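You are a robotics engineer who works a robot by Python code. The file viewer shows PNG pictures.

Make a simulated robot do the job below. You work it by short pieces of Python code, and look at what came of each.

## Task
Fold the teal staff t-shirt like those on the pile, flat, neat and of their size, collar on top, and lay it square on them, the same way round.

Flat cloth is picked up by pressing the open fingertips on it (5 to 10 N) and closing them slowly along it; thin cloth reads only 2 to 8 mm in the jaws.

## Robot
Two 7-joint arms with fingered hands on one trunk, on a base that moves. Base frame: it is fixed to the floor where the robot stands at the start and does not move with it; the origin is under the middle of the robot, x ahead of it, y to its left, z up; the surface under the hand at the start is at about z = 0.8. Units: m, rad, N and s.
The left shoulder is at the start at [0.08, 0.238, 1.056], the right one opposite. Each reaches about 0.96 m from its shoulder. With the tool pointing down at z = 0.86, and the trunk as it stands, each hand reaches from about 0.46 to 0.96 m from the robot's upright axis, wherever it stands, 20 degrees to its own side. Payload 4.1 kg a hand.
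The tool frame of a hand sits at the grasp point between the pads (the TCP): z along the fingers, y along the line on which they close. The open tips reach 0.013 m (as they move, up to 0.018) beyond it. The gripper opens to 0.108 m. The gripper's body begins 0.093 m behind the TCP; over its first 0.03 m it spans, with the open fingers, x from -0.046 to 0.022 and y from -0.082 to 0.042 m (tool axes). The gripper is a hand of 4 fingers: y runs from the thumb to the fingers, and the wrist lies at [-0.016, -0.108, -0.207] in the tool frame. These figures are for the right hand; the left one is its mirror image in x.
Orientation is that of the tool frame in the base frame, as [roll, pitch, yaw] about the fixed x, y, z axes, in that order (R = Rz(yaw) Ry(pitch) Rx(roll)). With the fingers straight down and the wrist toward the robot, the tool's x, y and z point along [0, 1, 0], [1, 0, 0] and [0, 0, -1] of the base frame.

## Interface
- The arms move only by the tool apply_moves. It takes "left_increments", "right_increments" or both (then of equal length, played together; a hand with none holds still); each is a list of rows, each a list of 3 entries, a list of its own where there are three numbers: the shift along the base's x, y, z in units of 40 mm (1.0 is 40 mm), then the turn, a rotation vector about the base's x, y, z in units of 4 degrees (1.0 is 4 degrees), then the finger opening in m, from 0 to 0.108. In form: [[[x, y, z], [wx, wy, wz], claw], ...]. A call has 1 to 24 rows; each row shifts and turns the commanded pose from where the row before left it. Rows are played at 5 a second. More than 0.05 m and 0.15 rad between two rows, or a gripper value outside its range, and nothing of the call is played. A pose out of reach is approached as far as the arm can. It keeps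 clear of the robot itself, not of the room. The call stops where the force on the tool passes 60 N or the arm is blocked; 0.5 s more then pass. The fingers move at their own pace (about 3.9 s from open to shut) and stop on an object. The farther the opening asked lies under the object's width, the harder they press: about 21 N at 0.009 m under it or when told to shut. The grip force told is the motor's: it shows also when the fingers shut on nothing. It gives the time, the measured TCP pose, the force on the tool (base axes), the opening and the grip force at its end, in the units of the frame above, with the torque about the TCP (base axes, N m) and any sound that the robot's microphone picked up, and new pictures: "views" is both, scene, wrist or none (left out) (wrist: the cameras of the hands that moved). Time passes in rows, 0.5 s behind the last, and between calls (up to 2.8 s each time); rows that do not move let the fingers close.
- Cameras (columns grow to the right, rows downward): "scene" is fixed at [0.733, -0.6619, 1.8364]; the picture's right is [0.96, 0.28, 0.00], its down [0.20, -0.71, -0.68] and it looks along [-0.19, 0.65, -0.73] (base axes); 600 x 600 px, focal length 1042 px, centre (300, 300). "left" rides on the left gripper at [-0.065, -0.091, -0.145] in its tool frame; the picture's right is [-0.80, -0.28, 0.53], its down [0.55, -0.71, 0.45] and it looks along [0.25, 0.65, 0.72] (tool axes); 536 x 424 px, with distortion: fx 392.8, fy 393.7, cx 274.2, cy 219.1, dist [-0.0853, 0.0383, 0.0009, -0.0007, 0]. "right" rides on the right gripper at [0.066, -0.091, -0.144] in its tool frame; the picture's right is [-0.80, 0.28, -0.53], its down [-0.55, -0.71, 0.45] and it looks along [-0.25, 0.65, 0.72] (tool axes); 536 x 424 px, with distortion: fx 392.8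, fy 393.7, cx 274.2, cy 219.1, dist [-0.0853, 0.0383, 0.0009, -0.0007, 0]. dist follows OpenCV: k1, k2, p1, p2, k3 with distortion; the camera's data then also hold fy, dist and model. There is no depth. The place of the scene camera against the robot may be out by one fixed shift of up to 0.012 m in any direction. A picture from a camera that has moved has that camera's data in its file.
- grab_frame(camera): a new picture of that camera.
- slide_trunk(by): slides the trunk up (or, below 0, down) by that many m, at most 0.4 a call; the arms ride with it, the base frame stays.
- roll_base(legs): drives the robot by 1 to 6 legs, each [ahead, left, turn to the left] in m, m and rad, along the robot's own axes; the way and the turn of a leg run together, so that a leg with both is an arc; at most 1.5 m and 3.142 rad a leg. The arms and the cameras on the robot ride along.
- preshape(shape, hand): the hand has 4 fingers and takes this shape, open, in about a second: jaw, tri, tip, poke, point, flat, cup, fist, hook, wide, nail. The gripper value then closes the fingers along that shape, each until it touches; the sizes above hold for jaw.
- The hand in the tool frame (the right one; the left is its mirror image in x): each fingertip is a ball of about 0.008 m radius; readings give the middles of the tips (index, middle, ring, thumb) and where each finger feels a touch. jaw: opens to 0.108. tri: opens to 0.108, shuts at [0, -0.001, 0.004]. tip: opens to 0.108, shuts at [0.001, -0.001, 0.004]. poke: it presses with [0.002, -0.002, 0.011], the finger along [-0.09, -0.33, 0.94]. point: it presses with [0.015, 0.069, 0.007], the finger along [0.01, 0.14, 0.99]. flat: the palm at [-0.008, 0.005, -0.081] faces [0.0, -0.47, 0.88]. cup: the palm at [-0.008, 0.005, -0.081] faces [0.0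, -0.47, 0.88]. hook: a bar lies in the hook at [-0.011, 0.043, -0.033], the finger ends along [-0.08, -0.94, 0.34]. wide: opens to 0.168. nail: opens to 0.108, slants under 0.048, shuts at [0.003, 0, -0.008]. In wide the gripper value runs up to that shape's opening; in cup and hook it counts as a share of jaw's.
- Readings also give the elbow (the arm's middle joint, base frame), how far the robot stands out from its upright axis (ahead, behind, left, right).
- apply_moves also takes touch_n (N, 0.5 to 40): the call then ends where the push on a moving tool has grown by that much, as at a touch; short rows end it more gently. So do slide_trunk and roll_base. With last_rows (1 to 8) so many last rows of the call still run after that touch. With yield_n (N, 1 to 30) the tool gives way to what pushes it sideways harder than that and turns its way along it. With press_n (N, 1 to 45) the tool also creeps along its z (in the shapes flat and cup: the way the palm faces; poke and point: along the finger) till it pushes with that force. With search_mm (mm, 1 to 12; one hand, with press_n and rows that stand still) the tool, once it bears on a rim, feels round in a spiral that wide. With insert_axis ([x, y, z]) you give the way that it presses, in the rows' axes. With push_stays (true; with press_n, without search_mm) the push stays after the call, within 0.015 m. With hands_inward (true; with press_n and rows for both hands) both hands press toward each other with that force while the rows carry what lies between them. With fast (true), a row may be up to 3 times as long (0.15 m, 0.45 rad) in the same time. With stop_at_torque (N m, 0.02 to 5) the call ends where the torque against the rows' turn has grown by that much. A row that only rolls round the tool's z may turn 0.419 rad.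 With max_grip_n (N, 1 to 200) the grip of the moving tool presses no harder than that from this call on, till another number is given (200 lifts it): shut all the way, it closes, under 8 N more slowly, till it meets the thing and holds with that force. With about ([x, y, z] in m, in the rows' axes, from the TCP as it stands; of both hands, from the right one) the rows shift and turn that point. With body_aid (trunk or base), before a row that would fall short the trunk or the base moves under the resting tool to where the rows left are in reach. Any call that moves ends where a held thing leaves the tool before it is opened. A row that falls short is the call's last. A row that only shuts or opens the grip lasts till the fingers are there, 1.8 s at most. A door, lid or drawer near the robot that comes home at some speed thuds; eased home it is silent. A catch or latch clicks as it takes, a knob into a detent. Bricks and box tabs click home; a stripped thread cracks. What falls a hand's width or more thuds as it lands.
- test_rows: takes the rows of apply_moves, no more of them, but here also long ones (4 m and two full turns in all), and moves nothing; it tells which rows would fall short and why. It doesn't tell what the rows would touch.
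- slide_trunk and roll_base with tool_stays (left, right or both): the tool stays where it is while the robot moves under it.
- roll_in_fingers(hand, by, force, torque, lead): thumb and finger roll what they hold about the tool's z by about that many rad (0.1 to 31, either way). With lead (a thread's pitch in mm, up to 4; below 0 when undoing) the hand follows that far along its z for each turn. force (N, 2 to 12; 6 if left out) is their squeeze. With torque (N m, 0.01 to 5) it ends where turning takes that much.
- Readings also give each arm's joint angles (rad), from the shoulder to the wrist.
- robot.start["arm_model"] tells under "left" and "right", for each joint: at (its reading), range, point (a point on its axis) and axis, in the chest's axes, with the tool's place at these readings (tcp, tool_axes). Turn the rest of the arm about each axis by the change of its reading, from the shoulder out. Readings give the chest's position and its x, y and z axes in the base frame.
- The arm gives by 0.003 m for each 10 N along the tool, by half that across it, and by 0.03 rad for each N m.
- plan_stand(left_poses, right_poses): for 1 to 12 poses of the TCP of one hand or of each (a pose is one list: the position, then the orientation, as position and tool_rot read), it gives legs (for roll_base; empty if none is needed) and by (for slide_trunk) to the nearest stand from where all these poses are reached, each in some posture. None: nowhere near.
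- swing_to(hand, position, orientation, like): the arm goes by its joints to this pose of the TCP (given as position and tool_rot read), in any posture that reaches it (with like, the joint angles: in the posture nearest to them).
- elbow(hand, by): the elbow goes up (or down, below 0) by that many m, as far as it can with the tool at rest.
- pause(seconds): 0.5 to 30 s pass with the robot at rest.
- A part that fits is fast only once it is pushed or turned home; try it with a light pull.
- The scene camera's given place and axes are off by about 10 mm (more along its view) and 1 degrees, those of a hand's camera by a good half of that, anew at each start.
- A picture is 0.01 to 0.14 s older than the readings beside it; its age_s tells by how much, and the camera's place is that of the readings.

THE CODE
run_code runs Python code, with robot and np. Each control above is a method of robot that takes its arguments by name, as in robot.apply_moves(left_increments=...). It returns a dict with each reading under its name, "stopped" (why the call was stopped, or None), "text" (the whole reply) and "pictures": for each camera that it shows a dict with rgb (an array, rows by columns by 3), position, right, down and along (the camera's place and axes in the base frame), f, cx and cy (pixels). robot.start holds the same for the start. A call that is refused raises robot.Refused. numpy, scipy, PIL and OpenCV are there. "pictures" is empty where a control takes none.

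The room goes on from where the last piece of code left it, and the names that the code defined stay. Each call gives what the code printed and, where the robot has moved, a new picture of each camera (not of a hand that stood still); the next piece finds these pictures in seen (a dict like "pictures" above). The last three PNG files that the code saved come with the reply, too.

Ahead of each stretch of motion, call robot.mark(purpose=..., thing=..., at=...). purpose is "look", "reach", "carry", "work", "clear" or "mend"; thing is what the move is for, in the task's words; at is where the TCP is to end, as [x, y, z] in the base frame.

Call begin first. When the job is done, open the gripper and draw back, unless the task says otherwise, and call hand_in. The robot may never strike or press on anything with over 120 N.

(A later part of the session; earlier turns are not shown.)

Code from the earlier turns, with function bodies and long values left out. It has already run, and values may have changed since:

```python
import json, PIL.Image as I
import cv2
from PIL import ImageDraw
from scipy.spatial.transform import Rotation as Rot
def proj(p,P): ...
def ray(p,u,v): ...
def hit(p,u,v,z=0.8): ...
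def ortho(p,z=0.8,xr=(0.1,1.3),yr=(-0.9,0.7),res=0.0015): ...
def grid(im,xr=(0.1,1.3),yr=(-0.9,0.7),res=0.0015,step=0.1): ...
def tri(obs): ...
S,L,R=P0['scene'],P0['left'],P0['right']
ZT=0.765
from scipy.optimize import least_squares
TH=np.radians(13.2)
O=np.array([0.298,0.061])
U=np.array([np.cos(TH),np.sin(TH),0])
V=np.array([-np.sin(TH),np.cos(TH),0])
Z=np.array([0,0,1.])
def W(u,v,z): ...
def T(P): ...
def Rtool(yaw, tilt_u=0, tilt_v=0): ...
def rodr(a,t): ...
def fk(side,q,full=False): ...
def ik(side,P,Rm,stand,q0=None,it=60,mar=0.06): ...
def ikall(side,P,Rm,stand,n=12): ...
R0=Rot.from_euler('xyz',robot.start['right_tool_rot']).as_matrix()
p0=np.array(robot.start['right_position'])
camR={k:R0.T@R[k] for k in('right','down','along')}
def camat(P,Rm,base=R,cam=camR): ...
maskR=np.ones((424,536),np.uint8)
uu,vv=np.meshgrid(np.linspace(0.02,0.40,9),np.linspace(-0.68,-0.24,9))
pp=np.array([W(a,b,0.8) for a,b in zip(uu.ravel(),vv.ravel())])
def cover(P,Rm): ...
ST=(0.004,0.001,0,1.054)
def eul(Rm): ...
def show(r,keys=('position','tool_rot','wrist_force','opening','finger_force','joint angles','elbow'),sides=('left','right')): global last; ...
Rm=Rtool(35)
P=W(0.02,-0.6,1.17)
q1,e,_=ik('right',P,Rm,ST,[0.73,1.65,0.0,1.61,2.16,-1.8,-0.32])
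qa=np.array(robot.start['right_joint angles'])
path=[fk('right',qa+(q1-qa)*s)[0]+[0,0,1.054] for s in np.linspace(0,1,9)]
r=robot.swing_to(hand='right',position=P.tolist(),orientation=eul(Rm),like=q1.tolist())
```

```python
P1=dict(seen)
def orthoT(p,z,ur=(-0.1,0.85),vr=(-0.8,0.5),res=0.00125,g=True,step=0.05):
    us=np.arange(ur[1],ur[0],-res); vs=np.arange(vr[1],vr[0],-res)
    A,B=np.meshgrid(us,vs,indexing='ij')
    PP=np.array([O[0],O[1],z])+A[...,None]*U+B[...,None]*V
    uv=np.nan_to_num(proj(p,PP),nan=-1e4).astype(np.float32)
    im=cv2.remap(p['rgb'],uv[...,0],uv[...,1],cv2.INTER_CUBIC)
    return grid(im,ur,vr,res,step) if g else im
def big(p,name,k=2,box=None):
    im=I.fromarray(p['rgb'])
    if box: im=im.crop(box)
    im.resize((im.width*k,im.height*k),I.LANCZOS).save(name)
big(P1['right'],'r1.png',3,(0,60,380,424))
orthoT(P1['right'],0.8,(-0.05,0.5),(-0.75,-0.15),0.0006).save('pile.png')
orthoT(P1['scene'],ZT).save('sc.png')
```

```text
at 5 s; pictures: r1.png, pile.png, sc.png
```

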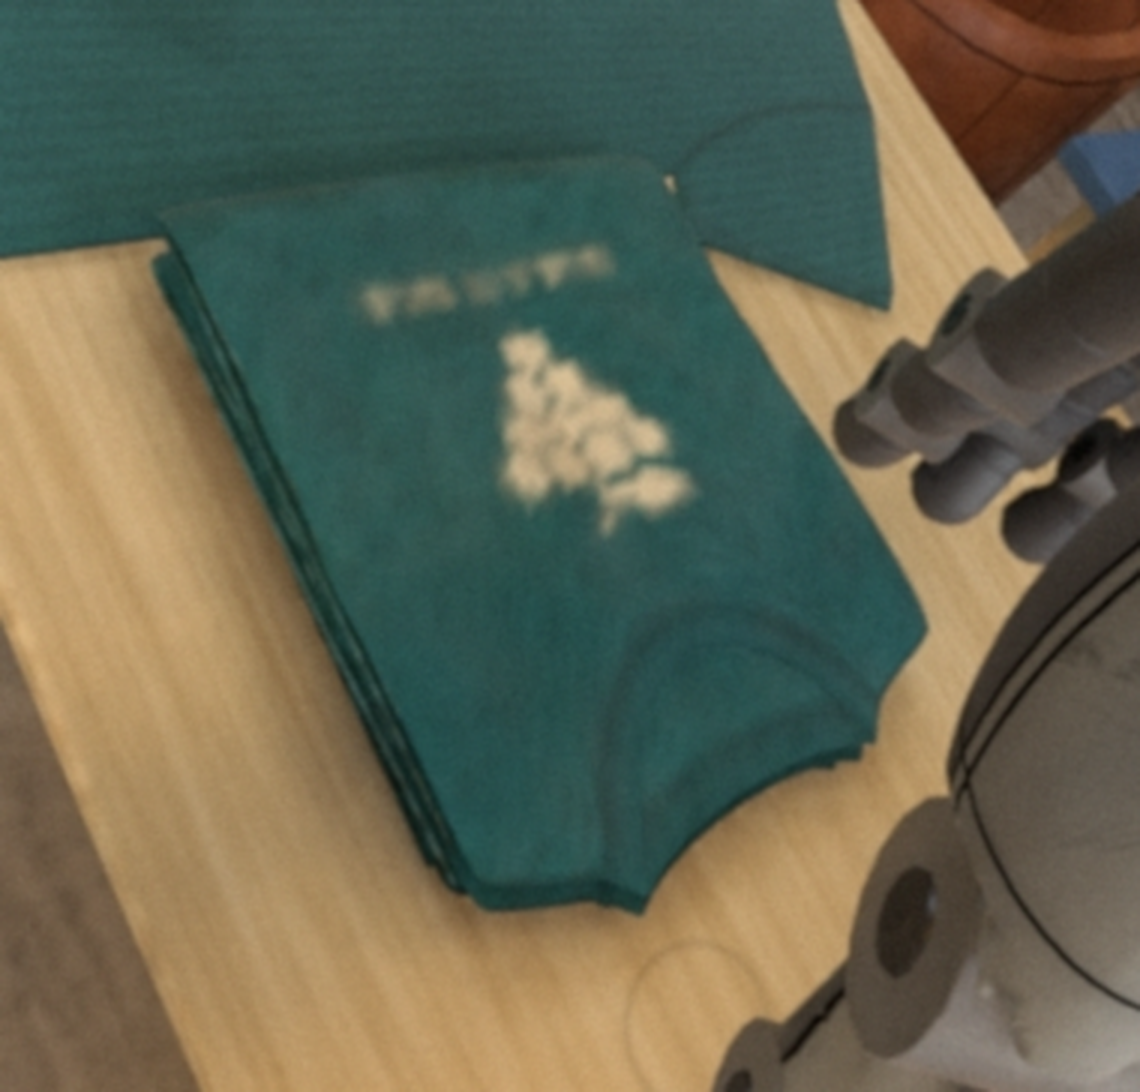

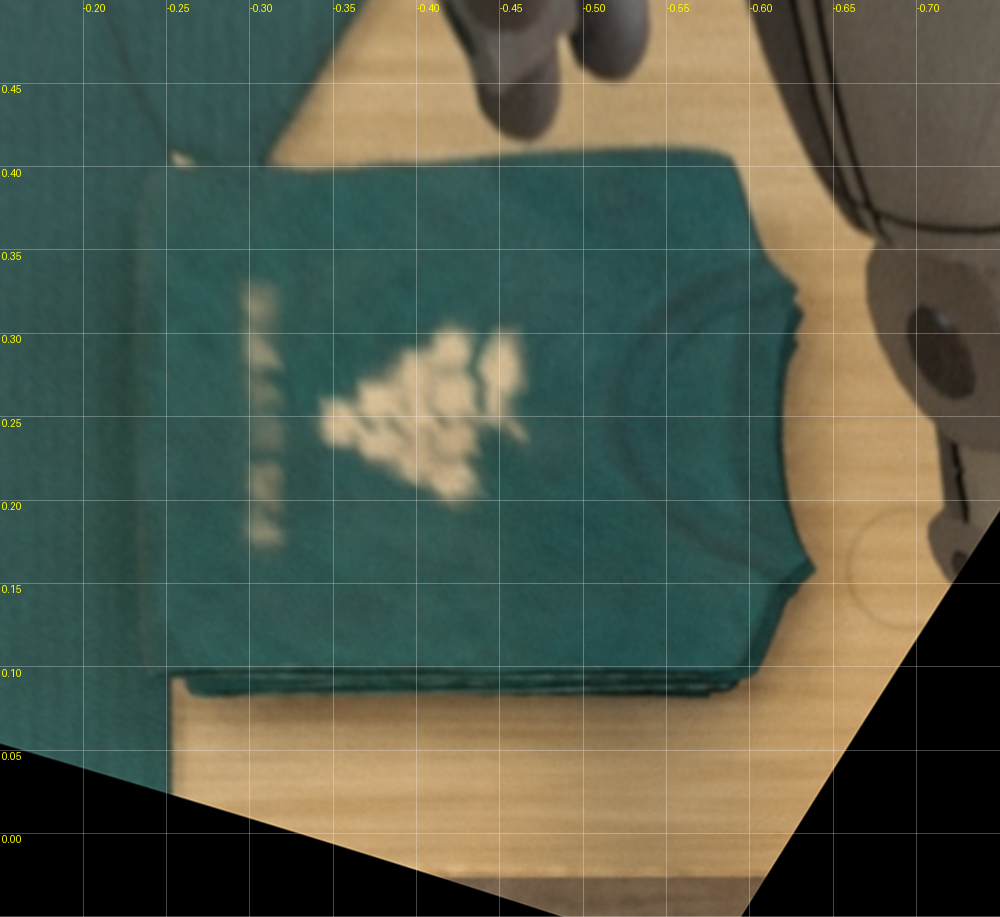

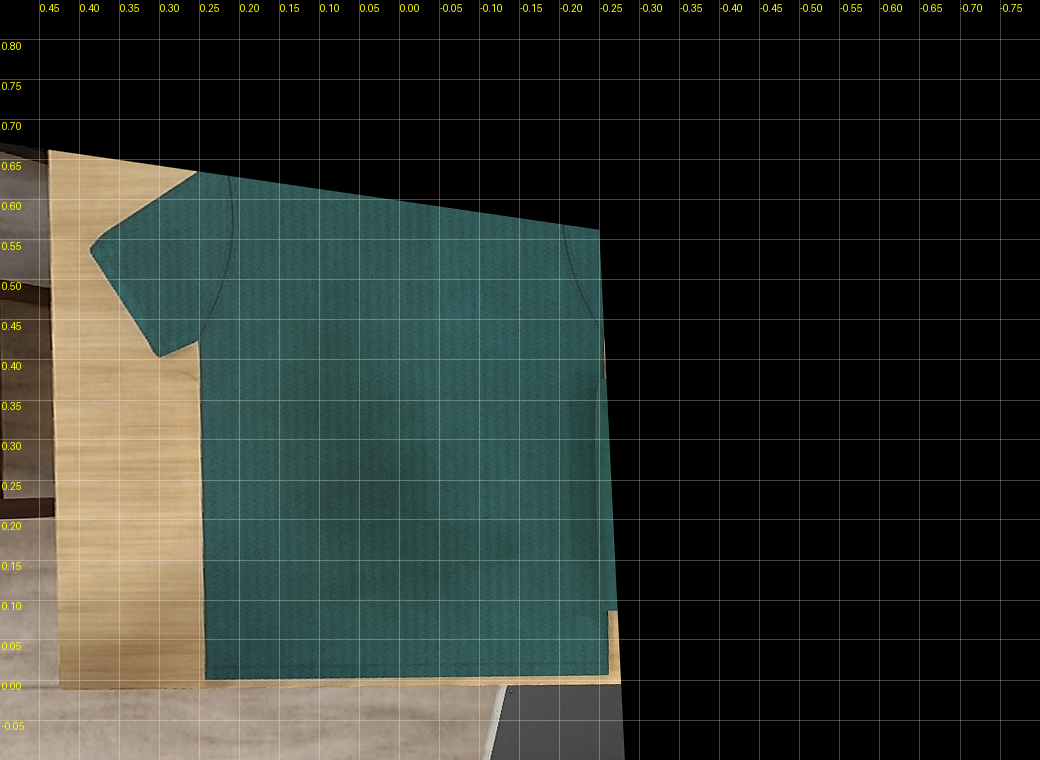

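```python
def crop(p,u,v,r=20,k=8):
    im=I.fromarray(p['rgb']).crop((int(u)-r,int(v)-r,int(u)+r,int(v)+r)).resize((2*r*k,2*r*k),I.BICUBIC)
    d=ImageDraw.Draw(im);x=(u-int(u)+r+.5)*k;y=(v-int(v)+r+.5)*k
    d.line([(x-6,y),(x+6,y)],fill='red');d.line([(x,y-6),(x,y+6)],fill='red');return im
def sheet(items,name,cols=5,r=15,k=7):
    s=2*r*k; im=I.new('RGB',(s*cols,s*((len(items)+cols-1)//cols)))
    for i,(nm,p,u,v) in enumerate(items):
        c=crop(p,u,v,r,k);ImageDraw.Draw(c).text((2,2),nm,fill='yellow');im.paste(c,(i%cols*s,i//cols*s))
    im.save(name)
R1=P1['right'];S1=P1['scene']
obs=[('apL',S,451,271.5),('apL',L,395,262.5),('clL',S,435.5,247),('clL',L,376,301),('chL',S,523,210),('chL',L,268,274),
('shR',R,68,92),('shR',R1,290,95),('chR',R,171,213),('chR',R1,296,163),('apR',R,17,259.5),('apR',R1,223,118),('apR',S1,480,598),
('txt',R,57,413),('txt',R1,198,148),('pc',R,12,313),('pc',R1,217,114),('pc',S1,429,592),('pn',S1,173,584),('pn',R1,53,131),
('hemR',S1,99,587),('hemL',S1,157,266),('nR',L,423,8),('nR',R1,238,2),('nL',L,354,74),('shL',L,315,149),('clR',R,58,291)]
sheet(obs,'sheet.png',6)
```

```text
at 5 s; pictures: sheet.png
```

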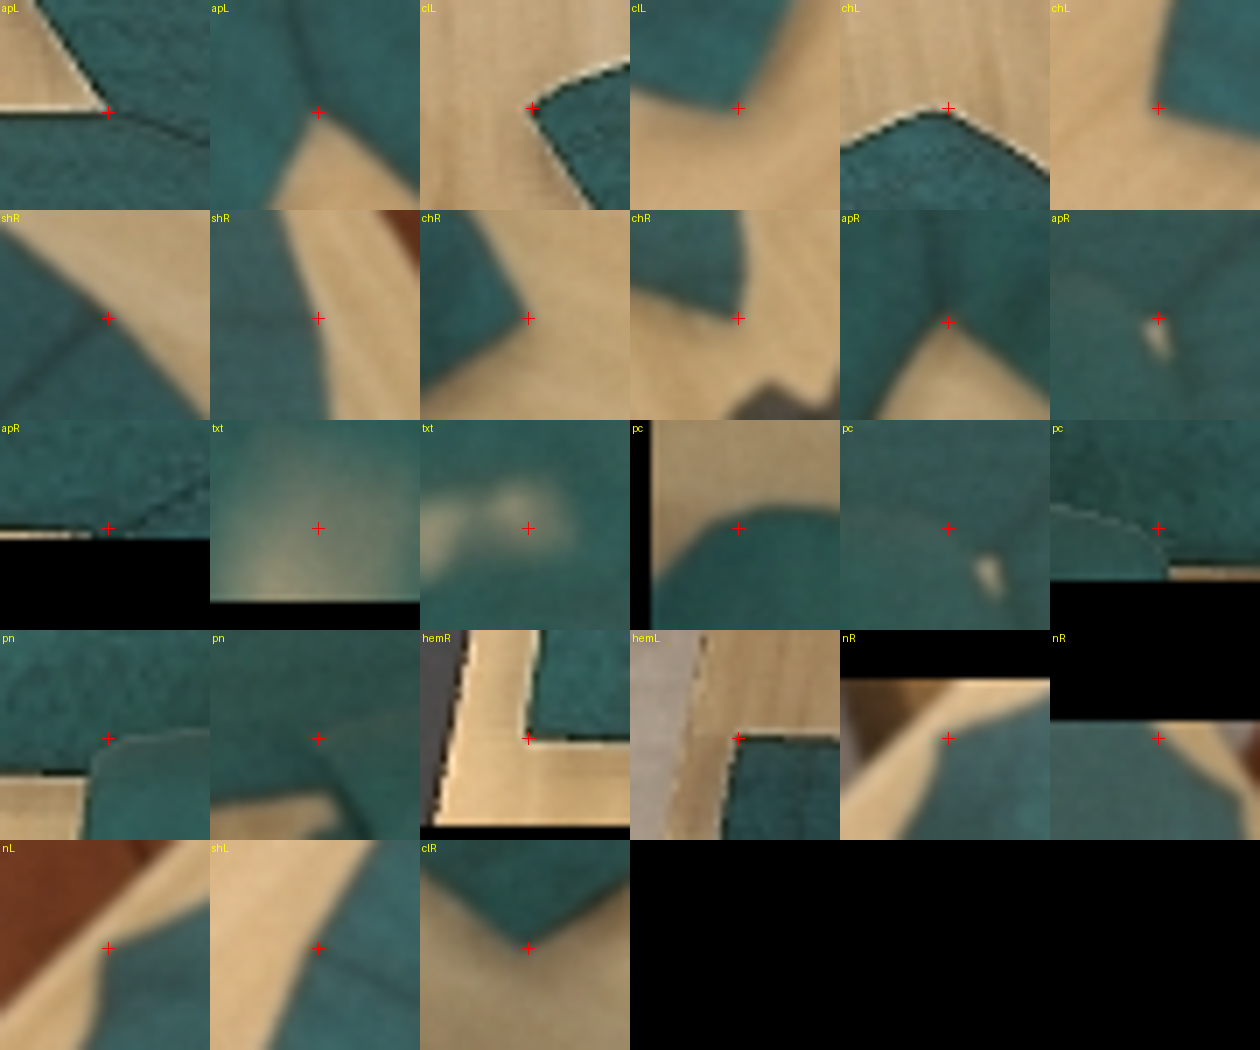

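```python
def corr(p,c):
    # c: 6 numbers in the camera's own axes (shift, turn)
    A=np.array([p['right'],p['down'],p['along']]).T
    B=A@Rot.from_rotvec(c[3:]).as_matrix(); q=dict(p)
    q['right'],q['down'],q['along']=B.T; q['position']=p['position']+A@c[:3]; return q
def tips(r,sd):
    Rm=Rot.from_euler('xyz',r[sd+'_tool_rot']).as_matrix(); return np.array(r[sd+'_fingertips'])@Rm.T+r[sd+'_position']
tl,tr=tips(robot.start,'left'),tips(robot.start,'right')
known=[('s',S,tl[3],335.7,78.7),('s',S,tr[3],343.5,581),('r',R,tr[0],288.7,204),('r',R,tr[1],317,221),('l',L,tl[0],266,205.5),('l',L,tl[1],239,222)]
sh=[('ap',1,'s',S,451,271.5),('ap',1,'l',L,395,262.5),('cl',1,'s',S,435,247),('cl',1,'l',L,376,301.5),('ch',1,'s',S,523,210),('ch',1,'l',L,267.5,274.5),
('sh',-1,'r',R,68,92),('sh',-1,'r',R1,290,95),('ch',-1,'r',R,171.5,213),('ch',-1,'r',R1,296.5,163.5),('ap',-1,'r',R,16.7,259),('ap',-1,'r',R1,222.5,117.5),('ap',-1,'s',S1,479,599.5),
('hem',-1,'s',S1,99,587.3),('hem',1,'s',S1,157,266),('n',-1,'l',L,422.5,8),('n',1,'l',L,353.5,74),('sh',1,'l',L,315,149),('cl',-1,'r',R,58,291)]
pl=[('txt','r',R,57,415),('txt','r',R1,198,148),('pn','s',S1,172.5,584.3),('pn','r',R1,53,131),('pc','r',R,12,313),('pc','r',R1,216,113.5),('pc','s',S1,427,592)]
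nm=['hem','ap','cl','ch','sh','n'];pn=['txt','pn','pc']
x0=np.r_[np.zeros(18),O,TH,ZT,0.8,[0,.248,.42,.248,.4,.3,.54,.39,.68,.2,.73,.08],[.64,-.2,.45,-.16,.7,-.11]]
def unpack(x): return dict(s=x[:6],l=x[6:12],r=x[12:18])
def f(x):
    c=unpack(x);e=[]
    e+=list(x[:6]/np.r_[.007,.007,.01,[.012]*3]);e+=list(x[6:18]/np.tile(np.r_[[.004]*3,[.007]*3],2))
    for k,p,X,u,v in known: e+=list((proj(corr(p,c[k]),X)-[u,v])/1.5)
    th=x[20];Uu=np.array([np.cos(th),np.sin(th),0]);Vv=np.array([-np.sin(th),np.cos(th),0])
    for n,sg,k,p,u,v in sh:
        i=23+2*nm.index(n);X=np.r_[x[18:20],x[21]+(0.004 if n in('cl','ch') else 0)]+x[i]*Uu+sg*x[i+1]*Vv
        e+=list((proj(corr(p,c[k]),X)-[u,v])/1.0)
    for n,k,p,u,v in pl:
        i=35+2*pn.index(n);e+=list((proj(corr(p,c[k]),np.r_[x[i:i+2],x[22]])-[u,v])/2.0)
    e.append(x[23]*1e3);return np.array(e)
sol=least_squares(f,x0);x=sol.x;sd_=np.sqrt(np.diag(np.linalg.inv(sol.jac.T@sol.jac)))
print(np.round(x[:18].reshape(3,6),4));print('O',x[18:20],'th',np.degrees(x[20]),'zt',x[21],'zp',x[22],sd_[18:23]);print(dict(zip(nm,np.round(x[23:35].reshape(-1,2),3).tolist())));print(np.round(sol.fun,1))
```

```text
[[-0.0109 -0.0133  0.0041  0.0106 -0.0024  0.0108]
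 [-0.0042 -0.0035 -0.0034 -0.0002 -0.0005 -0.0016]
 [ 0.0021  0.0001  0.0046  0.0079 -0.0066  0.0027]]
O [0.29034102 0.06132251] th 13.448257608330847 zt 0.800112136197503 zp 0.8485956387305867 [0.0021575  0.00176836 0.00238334 0.00271024 0.00346154]
{'hem': [-0.0, 0.249], 'ap': [0.415, 0.25], 'cl': [0.395, 0.296], 'ch': [0.529, 0.38], 'sh': [0.644, 0.209], 'n': [0.704, 0.076]}
[-1.6 -1.9  0.4  0.9 -0.2  0.9 -1.1 -0.9 -0.8 -0.  -0.1 -0.2  0.5  0.
  1.2  1.1 -0.9  0.4 -0.3  0.4 -0.1 -0.9  0.6 -0.2 -0.4  0.9 -0.5 -0.1
  0.  -0.3 -0.1  0.3  0.8  0.3  0.2 -0.1 -0.1  0.1 -0.1 -0.6 -0.4 -0.1
 -0.3  0.   0.   0.9  0.2  0.1 -0.5 -1.2  0.3 -0.1  0.4  0.5  0.4 -0.2
 -0.8 -0.1  1.   0.3 -0.5 -0.4  0.5  0.6 -0.  -0.3 -0.1  0.1  0.3  0.1
 -0.3 -0.7 -0.3  0.2  0.3 -0.5  0.  -0.8 -1.5 -0.2 -0.3  0.9 -0. ]
at 5 s; pictures: none, as the robot has not moved
```

```python
CAL=unpack(x);O=x[18:20].copy();TH=x[20];ZT=0.80;ZP=x[22]
U=np.array([np.cos(TH),np.sin(TH),0]);V=np.array([-np.sin(TH),np.cos(TH),0])
def C(p,k): return corr(p,CAL[k[0]])
orthoT(C(R1,'r'),ZP,(-0.05,0.5),(-0.75,-0.15),0.0006).save('pile.png')
ims=[orthoT(C(p,k),ZT,g=False) for p,k in((R,'r'),(L,'l'),(S1,'s'),(R1,'r'))]
o=np.zeros_like(ims[0]).astype(float);n=np.zeros(o.shape[:2])
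for im in ims:
    m=im.sum(-1)>0;o[m]+=im[m];n+=m
grid((o/np.maximum(n,1)[...,None]).astype(np.uint8),(-0.1,0.85),(-0.8,0.5),0.00125,0.05).save('map.png')
print('robot in shirt frame',T([0.004,0.0045,0]))
```

```text
robot in shirt frame [-0.2917047   0.01132906  0.        ]
at 5 s; pictures: pile.png, map.png
```

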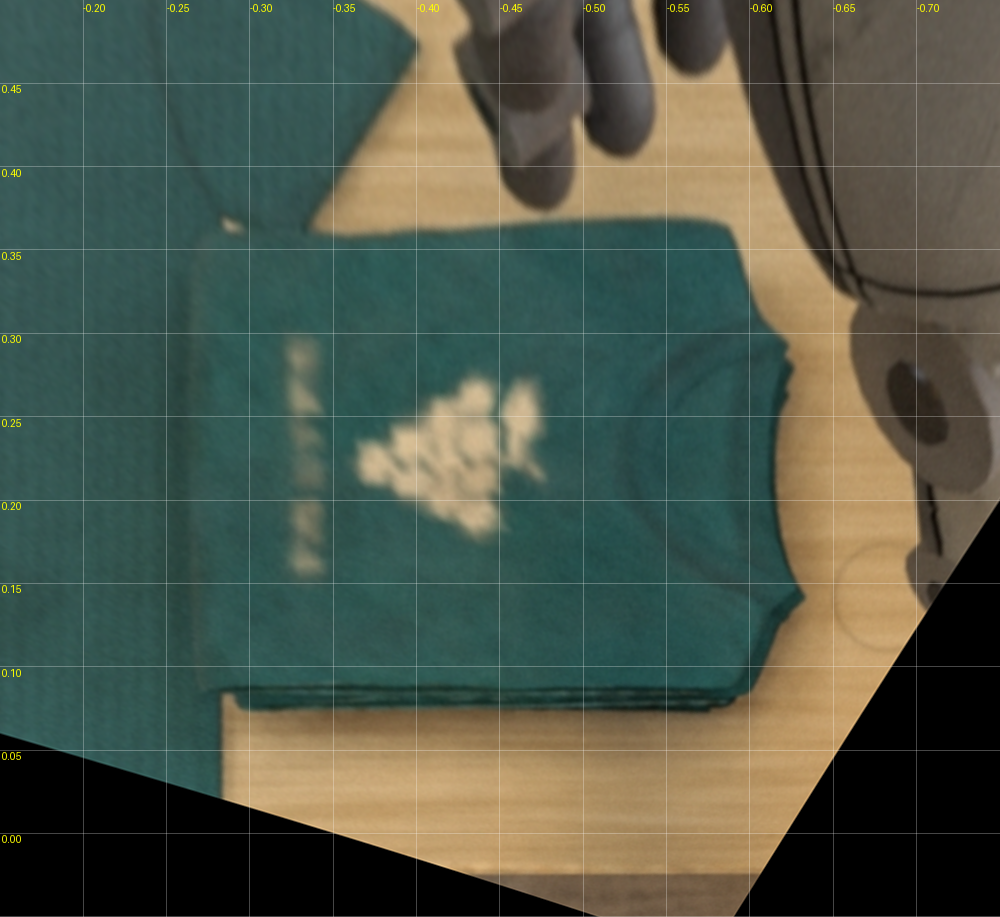

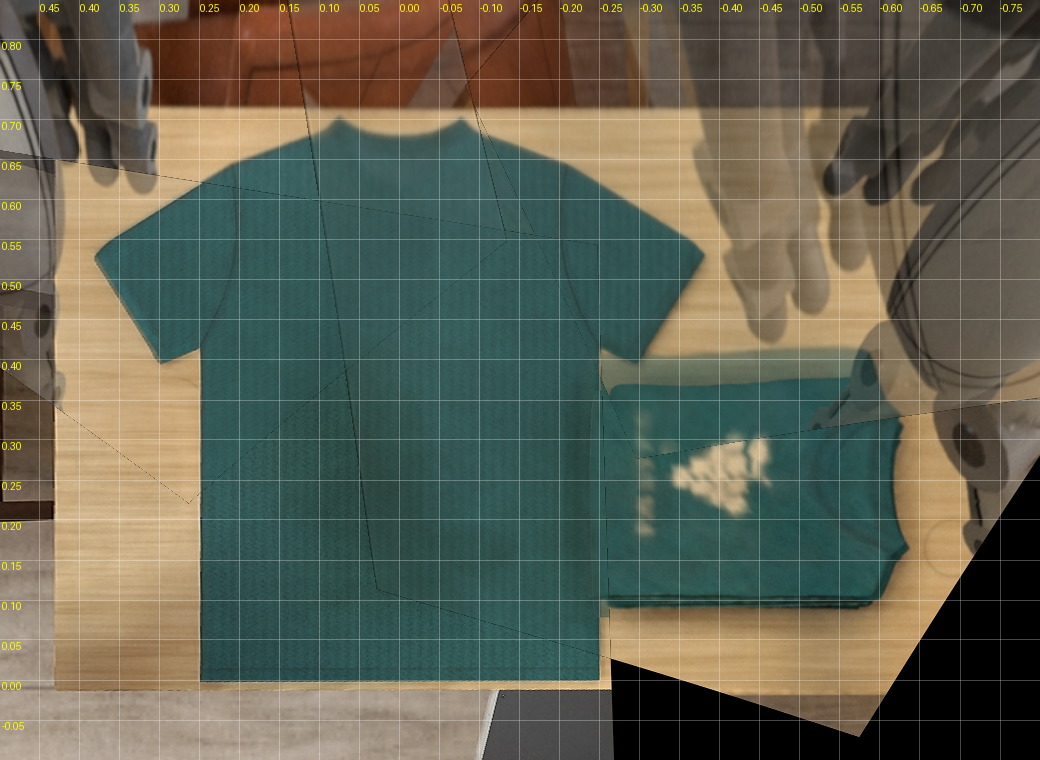

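```python
def segd(a,b,c,d):
    s=np.linspace(0,1,12)[:,None];A=a+(b-a)*s;B=c+(d-c)*s
    return np.linalg.norm(A[:,None]-B[None],axis=-1).min()
def armd(pl,Pl,pr,Pr):
    A=[pl[1],pl[3],pl[5],Pl];B=[pr[1],pr[3],pr[5],Pr]
    return min(segd(A[i],A[i+1],B[j],B[j+1]) for i in range(3) for j in range(3))
def stand(u,v,h,z=1.054): P=W(u,v,0);return (P[0],P[1],TH+np.radians(h),z)
def evalpath(st,LP,RP,ql,qr,verbose=False):
    worst=0;dm=9;mg=9
    for (Pl,Rl),(Pr,Rr) in zip(LP,RP):
        ql,el,pl=ik('left',Pl,Rl,st,ql,it=100);qr,er,pr=ik('right',Pr,Rr,st,qr,it=100)
        worst=max(worst,el,er);dm=min(dm,armd(pl,Pl,pr,Pr));mg=min(mg,ql[3],qr[3])
        if verbose: print(np.round(ql,2),round(el,3),np.round(T(pl[3]),2),'|',np.round(qr,2),round(er,3),np.round(T(pr[3]),2))
    return round(worst,3),round(dm,3),round(mg,2)
ql0=last['left_joint angles'];qr0=last['right_joint angles']
LP=[(W(0.4,0.1,1.0),Rtool(-50))]+[(W(0.51,v,z),Rtool(-90)) for v,z in((-0.335,0.9),(-0.335,0.815),(-0.14,0.98),(0.045,0.82),(0.11,0.82),(0.13,0.9))]
RP=[(W(0.03,-0.45,1.0),Rtool(60))]+[(W(0.035,v,z),Rtool(90)) for v,z in((-0.22,0.9),(-0.22,0.815),(-0.14,0.87),(-0.08,0.82),(-0.02,0.82),(0,0.9))]
for u,v,h in((-0.29,0.01,-13.4),(-0.29,0.01,-30),(-0.29,0.01,-40),(-0.29,-0.1,-25),(-0.26,-0.08,-30),(-0.27,-0.05,-35),(-0.25,-0.15,-20)):
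    print(u,v,h,[evalpath(stand(u,v,h,z),LP,RP,ql0,qr0) for z in(1.054,1.15)])
evalpath(stand(-0.27,-0.05,-35),LP,RP,ql0,qr0,True)
```

```text
-0.29 0.01 -13.4 [(np.float64(0.341), np.float64(0.152), np.float64(0.24)), (np.float64(0.183), np.float64(0.269), np.float64(0.09))]
-0.29 0.01 -30 [(np.float64(0.074), np.float64(0.235), np.float64(0.09)), (np.float64(0.031), np.float64(0.31), np.float64(0.45))]
-0.29 0.01 -40 [(np.float64(0.0), np.float64(0.233), np.float64(0.91)), (np.float64(0.0), np.float64(0.277), np.float64(0.76))]
-0.29 -0.1 -25 [(np.float64(0.0), np.float64(0.203), np.float64(0.84)), (np.float64(0.351), np.float64(0.279), np.float64(0.64))]
-0.26 -0.08 -30 [(np.float64(0.005), np.float64(0.19), np.float64(1.17)), (np.float64(0.001), np.float64(0.231), np.float64(1.06))]
-0.27 -0.05 -35 [(np.float64(0.0), np.float64(0.198), np.float64(1.15)), (np.float64(0.0), np.float64(0.241), np.float64(1.03))]
-0.25 -0.15 -20 [(np.float64(0.398), np.float64(0.19), np.float64(1.16)), (np.float64(0.378), np.float64(0.26), np.float64(1.04))]
[-0.03  1.42  0.61  2.16  1.59 -1.52  0.27] 0.0 [0.16 0.41 1.01] | [ 1.09  1.1  -0.44  2.2   2.04 -1.47 -0.28] 0.0 [-0.29 -0.67  1.05]
[ 1.24  0.73 -0.7   1.16  1.48 -1.31 -0.41] 0.0 [0.31 0.03 1.02] | [ 1.17  0.6  -0.8   2.38  1.79 -1.38 -0.24] 0.0 [-0.12 -0.6   0.97]
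[ 1.13  0.7  -0.73  1.15  1.44 -1.21 -0.46] 0.0 [0.3  0.03 0.98] | [ 1.02  0.59 -0.95  2.38  1.59 -1.34 -0.33] 0.0 [-0.14 -0.59  0.92]
[ 1.07  1.15 -0.5   1.49  1.72 -1.47 -0.42] 0.0 [0.31 0.19 1.05] | [ 1.17  0.4  -0.95  2.39  1.56 -1.35 -0.07] 0.0 [-0.07 -0.54  0.95]
[ 0.5   1.38 -0.33  1.56  1.89 -1.25 -0.8 ] 0.0 [0.23 0.33 1.01] | [ 1.13  0.26 -1.13  2.34  1.34 -1.31 -0.01] 0.0 [-0.05 -0.5   0.91]
[ 0.37  1.46 -0.25  1.5   1.99 -1.27 -0.94] 0.0 [0.21 0.36 1.03] | [ 1.16  0.11 -1.18  2.27  1.26 -1.31  0.08] 0.0 [-0.02 -0.44  0.91]
[ 0.43  1.55 -0.2   1.47  2.07 -1.39 -0.92] 0.0 [0.21 0.36 1.07] | [ 1.31  0.04 -1.02  2.25  1.4  -1.38  0.18] 0.0 [ 0.01 -0.42  0.96]
at 5 s; pictures: none, as the robot has not moved
```

```python
def legto(u,v,h,r=None):
    r=r or last; x0,y0,h0=r['robot x, y, heading']; t=stand(u,v,h); dh=t[2]-h0
    d=rodr(Z,-(h0+dh/2))[:2,:2]@np.array([t[0]-x0,t[1]-y0]); d/=np.sinc(dh/2/np.pi)
    return [float(d[0]),float(d[1]),float(dh)]
leg=legto(-0.28,-0.05,-36);print(leg)
robot.mark(purpose='reach',thing='the right sleeve and right hem corner of the t-shirt',at=W(0.51,-0.335,0.82).tolist())
r=robot.roll_base(legs=[leg],tool_stays='right');show(r);print(r['text'][:400])
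r=robot.slide_trunk(by=0.07,tool_stays='both');show(r);print(r['robot x, y, heading'],r['chest position'],r['stands out'])
```

```text
[0.036590956235570696, -0.051081298422980016, -0.39060215679620736]
stopped: None clock 9.4
left uvz [ 0.3883 -0.      1.0626] {'position': [0.668, 0.1516, 1.0626], 'tool_rot': [-3.14, 0.0, 1.18], 'wrist_force': [1.3, 0.5, -0.5], 'opening': 0.1077, 'finger_force': 0.0, 'joint angles': [0.494, 1.564, 0.145, 2.208, 1.501, -1.588, 0.77], 'elbow': [0.409, 0.448, 1.085]}
right uvz [ 0.0262 -0.6028  1.1697] {'position': [0.456, -0.5189, 1.1697], 'tool_rot': [-3.142, 0.004, 2.408], 'wrist_force': [-1.9, 1.5, 0.3], 'opening': 0.108, 'finger_force': 0.0, 'joint angles': [1.37, 1.15, -0.347, 1.707, 1.995, -1.772, -0.143], 'elbow': [0.158, -0.662, 1.132]}
clock: 9.4
left_position: [0.668, 0.1516, 1.0626]
left_tool_rot: [-3.14, 0.0, 1.18]
left_wrist_force: [1.3, 0.5, -0.5]
left_wrist_torque: [0.0, 0.34, -0.09]
left_opening: 0.1077
left_finger_force: 0.0
left_shape: jaw
left_fingertips: [[-0.009, 0.0607, 0.0037], [0.0099, 0.0624, 0.0039], [0.0283, 0.0617, 0.0002], [0.0072, -0.0613, 0.0015]]
left_joint angles: [0.494, 1.564, 0.145, 2.208, 1.501, -1.58
stopped: None clock 11.2
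left uvz [ 3.8830e-01 -4.0000e-04  1.0621e+00] {'position': [0.6681, 0.1512, 1.0621], 'tool_rot': [-3.142, 0.0, 1.18], 'wrist_force': [0.5, 0.4, 0.4], 'opening': 0.1077, 'finger_force': 0.1, 'joint angles': [0.291, 1.468, 0.187, 2.295, 1.344, -1.525, 0.778], 'elbow': [0.398, 0.456, 1.106]}
right uvz [ 0.0262 -0.6033  1.1688] {'position': [0.4561, -0.5193, 1.1688], 'tool_rot': [-3.142, 0.004, 2.408], 'wrist_force': [-0.1, 1.6, -0.1], 'opening': 0.108, 'finger_force': 0.2, 'joint angles': [1.187, 1.176, -0.326, 1.85, 1.951, -1.66, -0.168], 'elbow': [0.134, -0.675, 1.159]}
[0.0258, -0.0538, -0.388] [0.03, -0.0578, 1.1245] [0.64, 0.29, 0.69, 0.61]
at 11 s; pictures: scene, left
```

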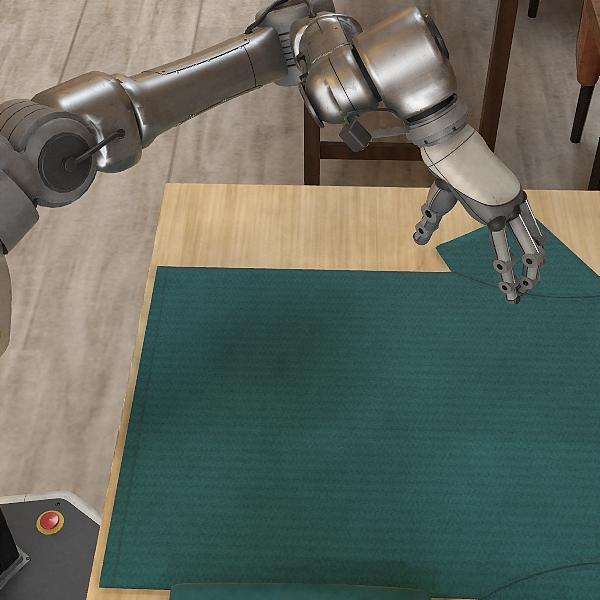

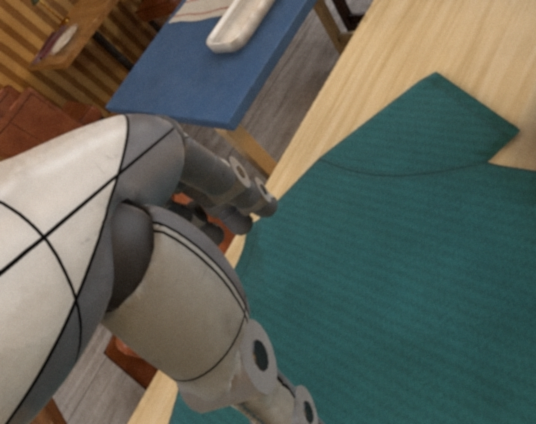

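```python
L2=seen['left'];S2=seen['scene']
for nm_,u_,v_ in(('ch',436,72),('cl',519,130),('ap',489,162),('sh',322,157)): print(nm_,np.round(T(hit(C(L2,'l'),u_,v_,ZT+0.002)),3))
print(np.round(proj(C(S2,'s'),tips(last,'left')),1))
from scipy.spatial.transform import Slerp
from scipy.interpolate import PchipInterpolator
def cur(sd,r=None):
    r=r or last; return np.array(r[sd+'_position'],float),Rot.from_euler('xyz',r[sd+'_tool_rot']).as_matrix()
GR={'left':0.108,'right':0.108}
def mkrows(sd,poses,start=None):
    P,Rm=start or cur(sd); rows=[]
    for Pn,Rn,g in poses:
        rows.append([((Pn-P)/0.04).tolist(),(Rot.from_matrix(Rn@Rm.T).as_rotvec()/np.radians(4)).tolist(),float(g)]);P,Rm=Pn,Rn
    return rows
def ease(n,k=0.5):
    t=np.arange(1,n+1)/n; return (1-k)*t+k*(1-np.cos(np.pi*t))/2
def path(sd,wps,n,g=None,k=0.5,ts=None):
    # wps: list of (P,R); smooth through them
    P,Rm=cur(sd); Ps=np.array([P]+[w[0] for w in wps]);Rs=Rot.from_matrix([Rm]+[w[1] for w in wps])
    if ts is None:
        d=np.linalg.norm(np.diff(Ps,axis=0),axis=1)+0.2*(Rs[1:]*Rs[:-1].inv()).magnitude()+1e-6; ts=np.r_[0,np.cumsum(d)]/d.sum()
    ts=np.array(ts,float);ts[-1]=1
    s=np.clip(ease(n,k),0,1); pp=PchipInterpolator(ts,Ps)(s); rr=Slerp(ts,Rs)(s).as_matrix()
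    g=GR[sd] if g is None else g
    return [(pp[i],rr[i],g if np.isscalar(g) else g[i]) for i in range(n)]
def go(l=None,r=None,views='both',test=False,quiet=False,**kw):
    a={}
    if l: a['left_increments']=mkrows('left',l)
    if r: a['right_increments']=mkrows('right',r)
    if test:
        t=robot.test_rows(**a);print(t['text']);return t
    res=robot.apply_moves(views=views,**a,**kw)
    if l: GR['left']=l[-1][2]
    if r: GR['right']=r[-1][2]
    full=dict(last);full.update(res)
    if quiet: globals()['last']=full;print('stopped',res['stopped'])
    else: show(full)
    return full
lt=[(W(0.5,-0.25,0.98),Rtool(-75),.03)]+[(W(0.51,v,z),Rtool(-90),.03) for v,z in((-0.335,0.86),(-0.335,0.815),(-0.14,0.98),(0.045,0.82),(0.11,0.82),(0.13,0.9))]
rt=[(W(0.03,-0.35,1.0),Rtool(70),.03)]+[(W(0.035,v,z),Rtool(90),.03) for v,z in((-0.22,0.86),(-0.22,0.815),(-0.14,0.87),(-0.08,0.82),(-0.02,0.82),(0,0.9))]
t=go(lt,rt,test=True)
```

```text
ch [ 0.529 -0.379  0.802]
cl [ 0.397 -0.297  0.802]
ap [ 0.414 -0.249  0.802]
sh [ 0.638 -0.215  0.802]
[[509.1 296.4]
 [519.7 286.9]
 [528.4 274.2]
 [419.4 237.3]]
every row is in reach
left fingertips at the last pose, as now bent (base frame): [[0.76, 0.246, 0.897], [0.779, 0.249, 0.897], [0.796, 0.253, 0.901], [0.747, 0.368, 0.899]]
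right fingertips at the last pose, as now bent (base frame): [[0.3, 0.127, 0.897], [0.318, 0.132, 0.897], [0.336, 0.137, 0.901], [0.344, 0.012, 0.899]]
at 11 s; pictures: scene
```

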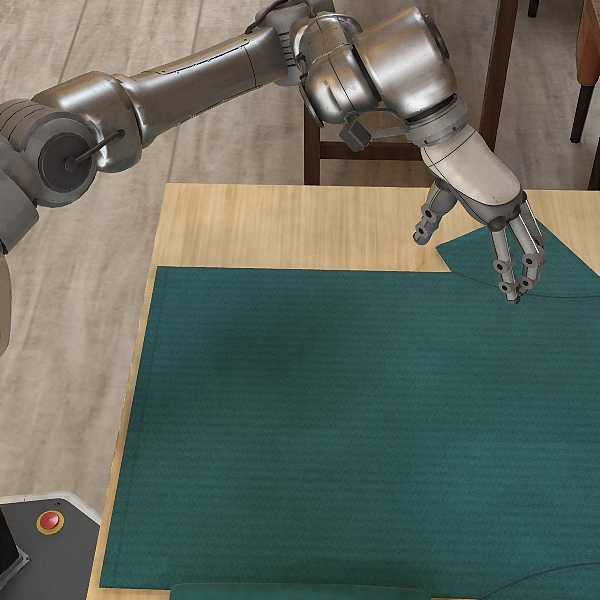

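```python
robot.mark(purpose='reach',thing='the right sleeve and right hem corner of the t-shirt',at=W(0.51,-0.327,0.83).tolist())
l=path('left',[(W(0.49,-0.26,0.95),Rtool(-80)),(W(0.51,-0.327,0.835),Rtool(-90))],20,0.036)
r=path('right',[(W(0.028,-0.28,0.97),Rtool(80)),(W(0.028,-0.214,0.835),Rtool(90))],20,0.036)
res=go(l,r)
print(res['left_fingertips'],res['right_fingertips'])
```

```text
stopped: None clock 16.4
left uvz [ 0.5082 -0.3267  0.837 ] {'position': [0.8606, -0.1382, 0.837], 'tool_rot': [3.142, -0.002, 0.237], 'wrist_force': [0.7, 0.1, -1.0], 'opening': 0.0354, 'finger_force': 0.1, 'joint angles': [1.016, 0.67, -0.606, 1.154, 1.339, -1.223, -0.511], 'elbow': [0.56, 0.158, 1.008]}
right uvz [ 0.0272 -0.2137  0.8371] {'position': [0.3665, -0.1402, 0.8371], 'tool_rot': [-3.138, 0.0, -2.909], 'wrist_force': [0.1, -1.1, 0.7], 'opening': 0.0384, 'finger_force': 0.1, 'joint angles': [0.906, 0.501, -0.998, 2.344, 1.442, -1.395, -0.37], 'elbow': [0.259, -0.532, 0.936]}
[[-0.0086, 0.0248, 0.0038], [0.0107, 0.0257, 0.0041], [0.0269, 0.0263, 0.0004], [0.0023, -0.0269, 0.0033]] [[0.0077, 0.0264, 0.0039], [-0.0104, 0.0263, 0.0043], [-0.0273, 0.026, -0.0003], [-0.0016, -0.0266, 0.0029]]
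at 16 s; pictures: scene, right, left
```

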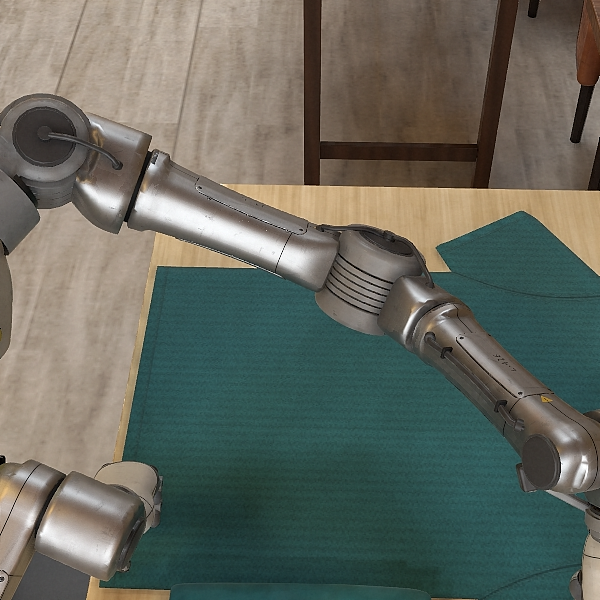

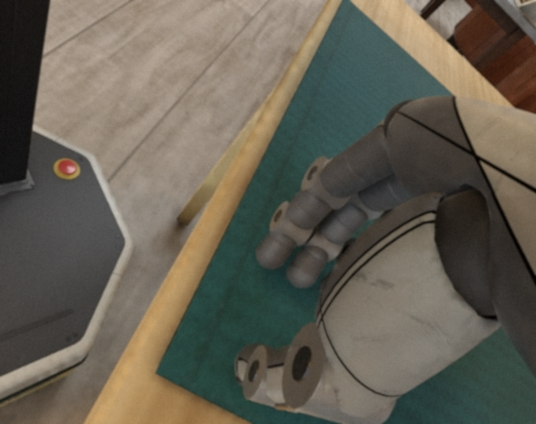

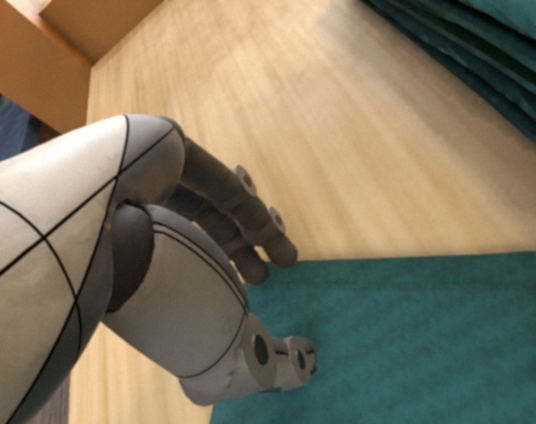

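```python
def overlay(sd,name,z=ZT,extra=(),k=2,p=None):
    p=C(p or seen[sd],sd);im=I.fromarray(p['rgb']).resize((p['rgb'].shape[1]*k,p['rgb'].shape[0]*k),I.LANCZOS);d=ImageDraw.Draw(im)
    pts=[(np.r_[t[:2],z],'red') for t in tips(last,sd)]+[(e,'yellow') for e in extra] if sd!='scene' else [(e,'yellow') for e in extra]
    for t,c in pts:
        u,v=(proj(p,t)+.5)*k
        if np.isfinite(u): d.ellipse([u-4,v-4,u+4,v+4],outline=c)
    im.save(name)
print('hem corner',np.round(T(hit(C(seen['right'],'r'),157,374,ZT+.002)),4),'cuff edge',np.round(T(hit(C(seen['left'],'l'),310,260,ZT+.002)),4),np.round(T(hit(C(seen['left'],'l'),530,252,ZT+.002)),4))
print(np.round([T(t) for t in tips(last,'left')],3),np.round([T(t) for t in tips(last,'right')],3))
l=path('left',[(W(0.51,-0.327,0.819),Rtool(-90))],3);r=path('right',[(W(0.028,-0.213,0.819),Rtool(90))],3)
go(l,r,views='none',touch_n=8,quiet=True)
def hold(sd,n,g=None):
    P,Rm=cur(sd);return [(P,Rm,GR[sd] if g is None else g)]*n
res=go(hold('left',6),hold('right',6),press_n=7);print(res['text'])
```

```text
hem corner [ 0.001 -0.254  0.802] cuff edge [ 0.4953 -0.3612  0.802 ] [ 0.4019 -0.3023  0.802 ]
[[ 0.5   -0.351  0.833]
 [ 0.519 -0.352  0.833]
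 [ 0.535 -0.353  0.837]
 [ 0.51  -0.3    0.834]] [[ 0.02  -0.187  0.833]
 [ 0.038 -0.187  0.833]
 [ 0.055 -0.188  0.837]
 [ 0.029 -0.24   0.834]]
stopped None
stopped: None clock 19.3
left uvz [ 0.5104 -0.3272  0.8143] {'position': [0.8628, -0.1382, 0.8143], 'tool_rot': [3.138, -0.002, 0.229], 'wrist_force': [-2.0, 2.2, 6.9], 'opening': 0.0348, 'finger_force': 0.0, 'joint angles': [1.005, 0.642, -0.609, 1.094, 1.342, -1.194, -0.569], 'elbow': [0.558, 0.151, 1.0]}
right uvz [ 0.0276 -0.2124  0.8139] {'position': [0.3666, -0.1388, 0.8139], 'tool_rot': [3.133, -0.002, -2.901], 'wrist_force': [-3.4, 1.3, 8.2], 'opening': 0.0309, 'finger_force': 0.7, 'joint angles': [0.867, 0.499, -1.031, 2.311, 1.412, -1.37, -0.428], 'elbow': [0.25, -0.531, 0.923]}
clock: 19.3
left_position: [0.8628, -0.1382, 0.8143]
left_tool_rot: [3.138, -0.002, 0.229]
left_wrist_force: [-2.0, 2.2, 6.9]
left_mean force: [-1.13, 1.52, 4.79]
left_wrist_torque: [-0.43, -0.2, 0.14]
left_opening: 0.0348
left_finger_force: 0.0
left_shape: jaw
left_fingertips: [[-0.0079, 0.0243, 0.004], [0.0098, 0.0246, 0.0042], [0.0269, 0.0263, 0.0004], [0.0023, -0.0269, 0.0033]]
left_joint angles: [1.005, 0.642, -0.609, 1.094, 1.342, -1.194, -0.569]
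left_elbow: [0.558, 0.151, 1.0]
right_position: [0.3666, -0.1388, 0.8139]
right_tool_rot: [3.133, -0.002, -2.901]
right_wrist_force: [-3.4, 1.3, 8.2]
right_mean force: [-1.91, 0.32, 5.06]
right_wrist_torque: [0.01, -0.48, 0.09]
right_opening: 0.0309
right_finger_force: 0.7
right_shape: jaw
right_fingertips: [[0.0085, 0.0232, 0.004], [-0.0099, 0.023, 0.0036], [-0.0271, 0.0177, 0.0003], [-0.0008, -0.0202, 0.0029]]
right_joint angles: [0.867, 0.499, -1.031, 2.311, 1.412, -1.37, -0.428]
right_elbow: [0.25, -0.531, 0.923]
left joints allow a turn about the tool's z of: [0.349, -2.443]
right joints allow a turn about the tool's z of: [1.571, -3.316]
trunk travel left (down, up): [-0.631, 0.309]
robot x, y, heading: [0.0258, -0.0537, -0.388]
stands out: [0.87, 0.29, 0.48, 0.43]
chest position: [0.0295, -0.0575, 1.1241]
chest axes: [[0.9243, -0.3816, -0.0027], [0.3816, 0.9243, -0.0005], [0.0027, -0.0006, 1.0]]
at 19 s; pictures: scene, right, left
```

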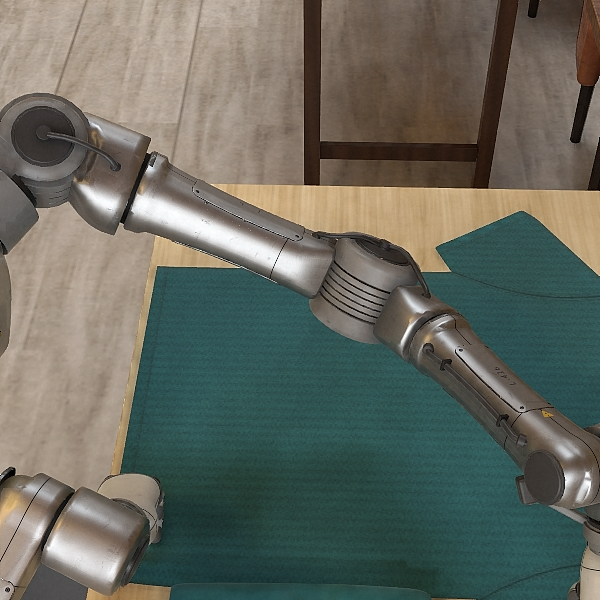

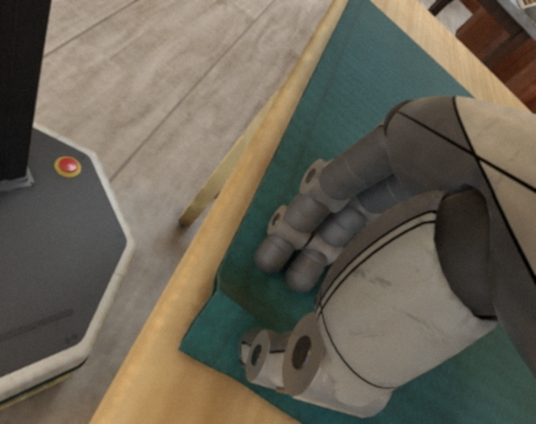

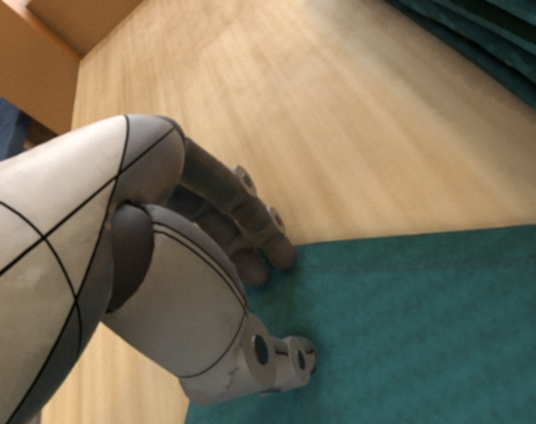

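```python
def pinchrows(sd,d,n=8,g0=None,extra=3):
    P,Rm=cur(sd);g0=g0 or last[sd+'_opening'];out=[]
    for i in range(1,n+1): out.append((P+d*i/n,Rm,max(0,g0*(1-i/n))))
    return out+[(P+d,Rm,0.0)]*extra
robot.mark(purpose='work',thing='pinch the right side of the t-shirt',at=W(0.51,-0.312,0.814).tolist())
res=go(pinchrows('left',V*0.014,7),pinchrows('right',V*0.012,7),press_n=6)
print(res['left_fingertips'],res['right_fingertips']);print([l for l in res['text'].split('\n') if 'touch' in l])
```

```text
stopped: None clock 21.9
left uvz [ 0.5107 -0.3142  0.814 ] {'position': [0.8601, -0.1255, 0.814], 'tool_rot': [3.136, 0.0, 0.232], 'wrist_force': [1.6, 0.2, 6.9], 'opening': 0.0045, 'finger_force': 21.4, 'joint angles': [0.979, 0.67, -0.595, 1.14, 1.347, -1.201, -0.56], 'elbow': [0.555, 0.165, 0.997]}
right uvz [ 0.028  -0.2013  0.8133] {'position': [0.3644, -0.1279, 0.8133], 'tool_rot': [3.136, -0.002, -2.901], 'wrist_force': [-2.2, -0.5, 5.6], 'opening': 0.0078, 'finger_force': 21.5, 'joint angles': [0.873, 0.473, -1.049, 2.313, 1.384, -1.372, -0.398], 'elbow': [0.255, -0.523, 0.92]}
[[-0.01, 0.009, 0.0039], [0.0112, 0.0065, 0.003], [0.0269, 0.0049, -0.0005], [-0.0018, -0.0031, -0.0004]] [[0.0089, 0.0097, 0.0029], [-0.0094, 0.008, 0.002], [-0.0277, 0.0058, -0.0004], [0.0019, -0.0031, 0.0009]]
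[]
at 22 s; pictures: scene, right, left
```

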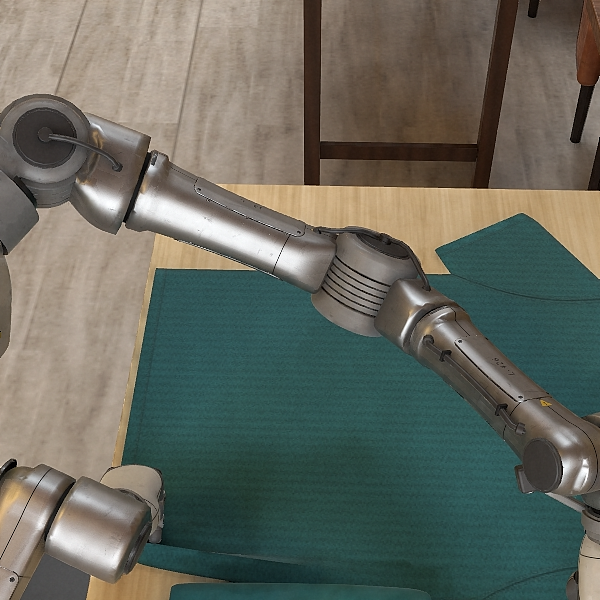

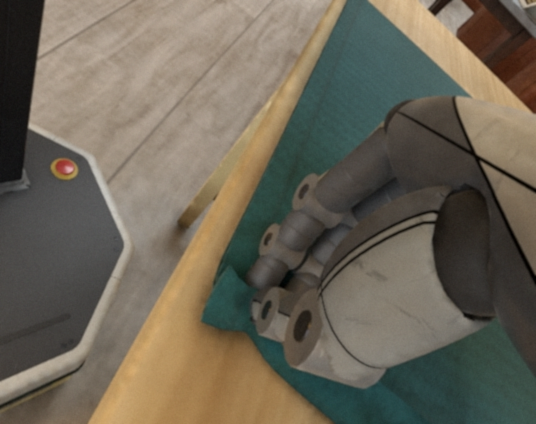

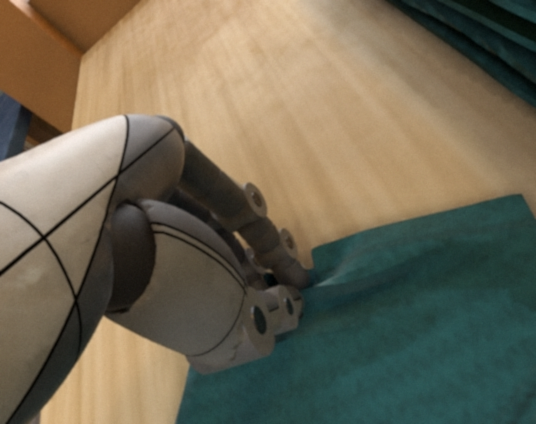

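```python
F=0.14
def arc(sd,vf,r,z0,phis,u=None,yaw=None,h=1.0,tilt=None):
    # vf: fold line; r signed distance of the TCP from it at the start
    P,Rm=cur(sd);u=T(P)[0] if u is None else u;out=[]
    for i,ph in enumerate(phis):
        s=0.6*np.sin(ph)+0.4*(1-abs(np.cos(ph)))
        out.append((W(u,vf+r*np.cos(ph),z0+h*(abs(r)-0.012)*s),Rtool(yaw,0 if tilt is None else tilt[i]),0.0))
    return out
ph=np.radians(90)*ease(10,0.6)
robot.mark(purpose='work',thing='fold the right side of the t-shirt in',at=W(0.51,0.03,0.83).tolist())
res=go(arc('left',-F,-0.174,0.816,ph,0.51,-90,0.97),arc('right',-F,-0.061,0.816,ph,0.028,90,0.97))
```

```text
stopped: None clock 24.7
left uvz [ 0.5095 -0.1382  0.9684] {'position': [0.818, 0.0454, 0.9684], 'tool_rot': [-3.136, 0.003, 0.239], 'wrist_force': [-1.9, 0.9, -0.1], 'opening': 0.0, 'finger_force': 21.2, 'joint angles': [0.866, 1.075, -0.353, 1.529, 1.583, -1.466, -0.461], 'elbow': [0.525, 0.314, 1.056]}
right uvz [ 0.0281 -0.1397  0.8608] {'position': [0.3502, -0.068, 0.8608], 'tool_rot': [-3.138, -0.002, -2.91], 'wrist_force': [-1.6, 1.0, -0.5], 'opening': 0.0012, 'finger_force': 21.4, 'joint angles': [0.983, 0.332, -1.059, 2.347, 1.356, -1.405, -0.176], 'elbow': [0.303, -0.475, 0.938]}
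at 25 s; pictures: scene, right, left
```

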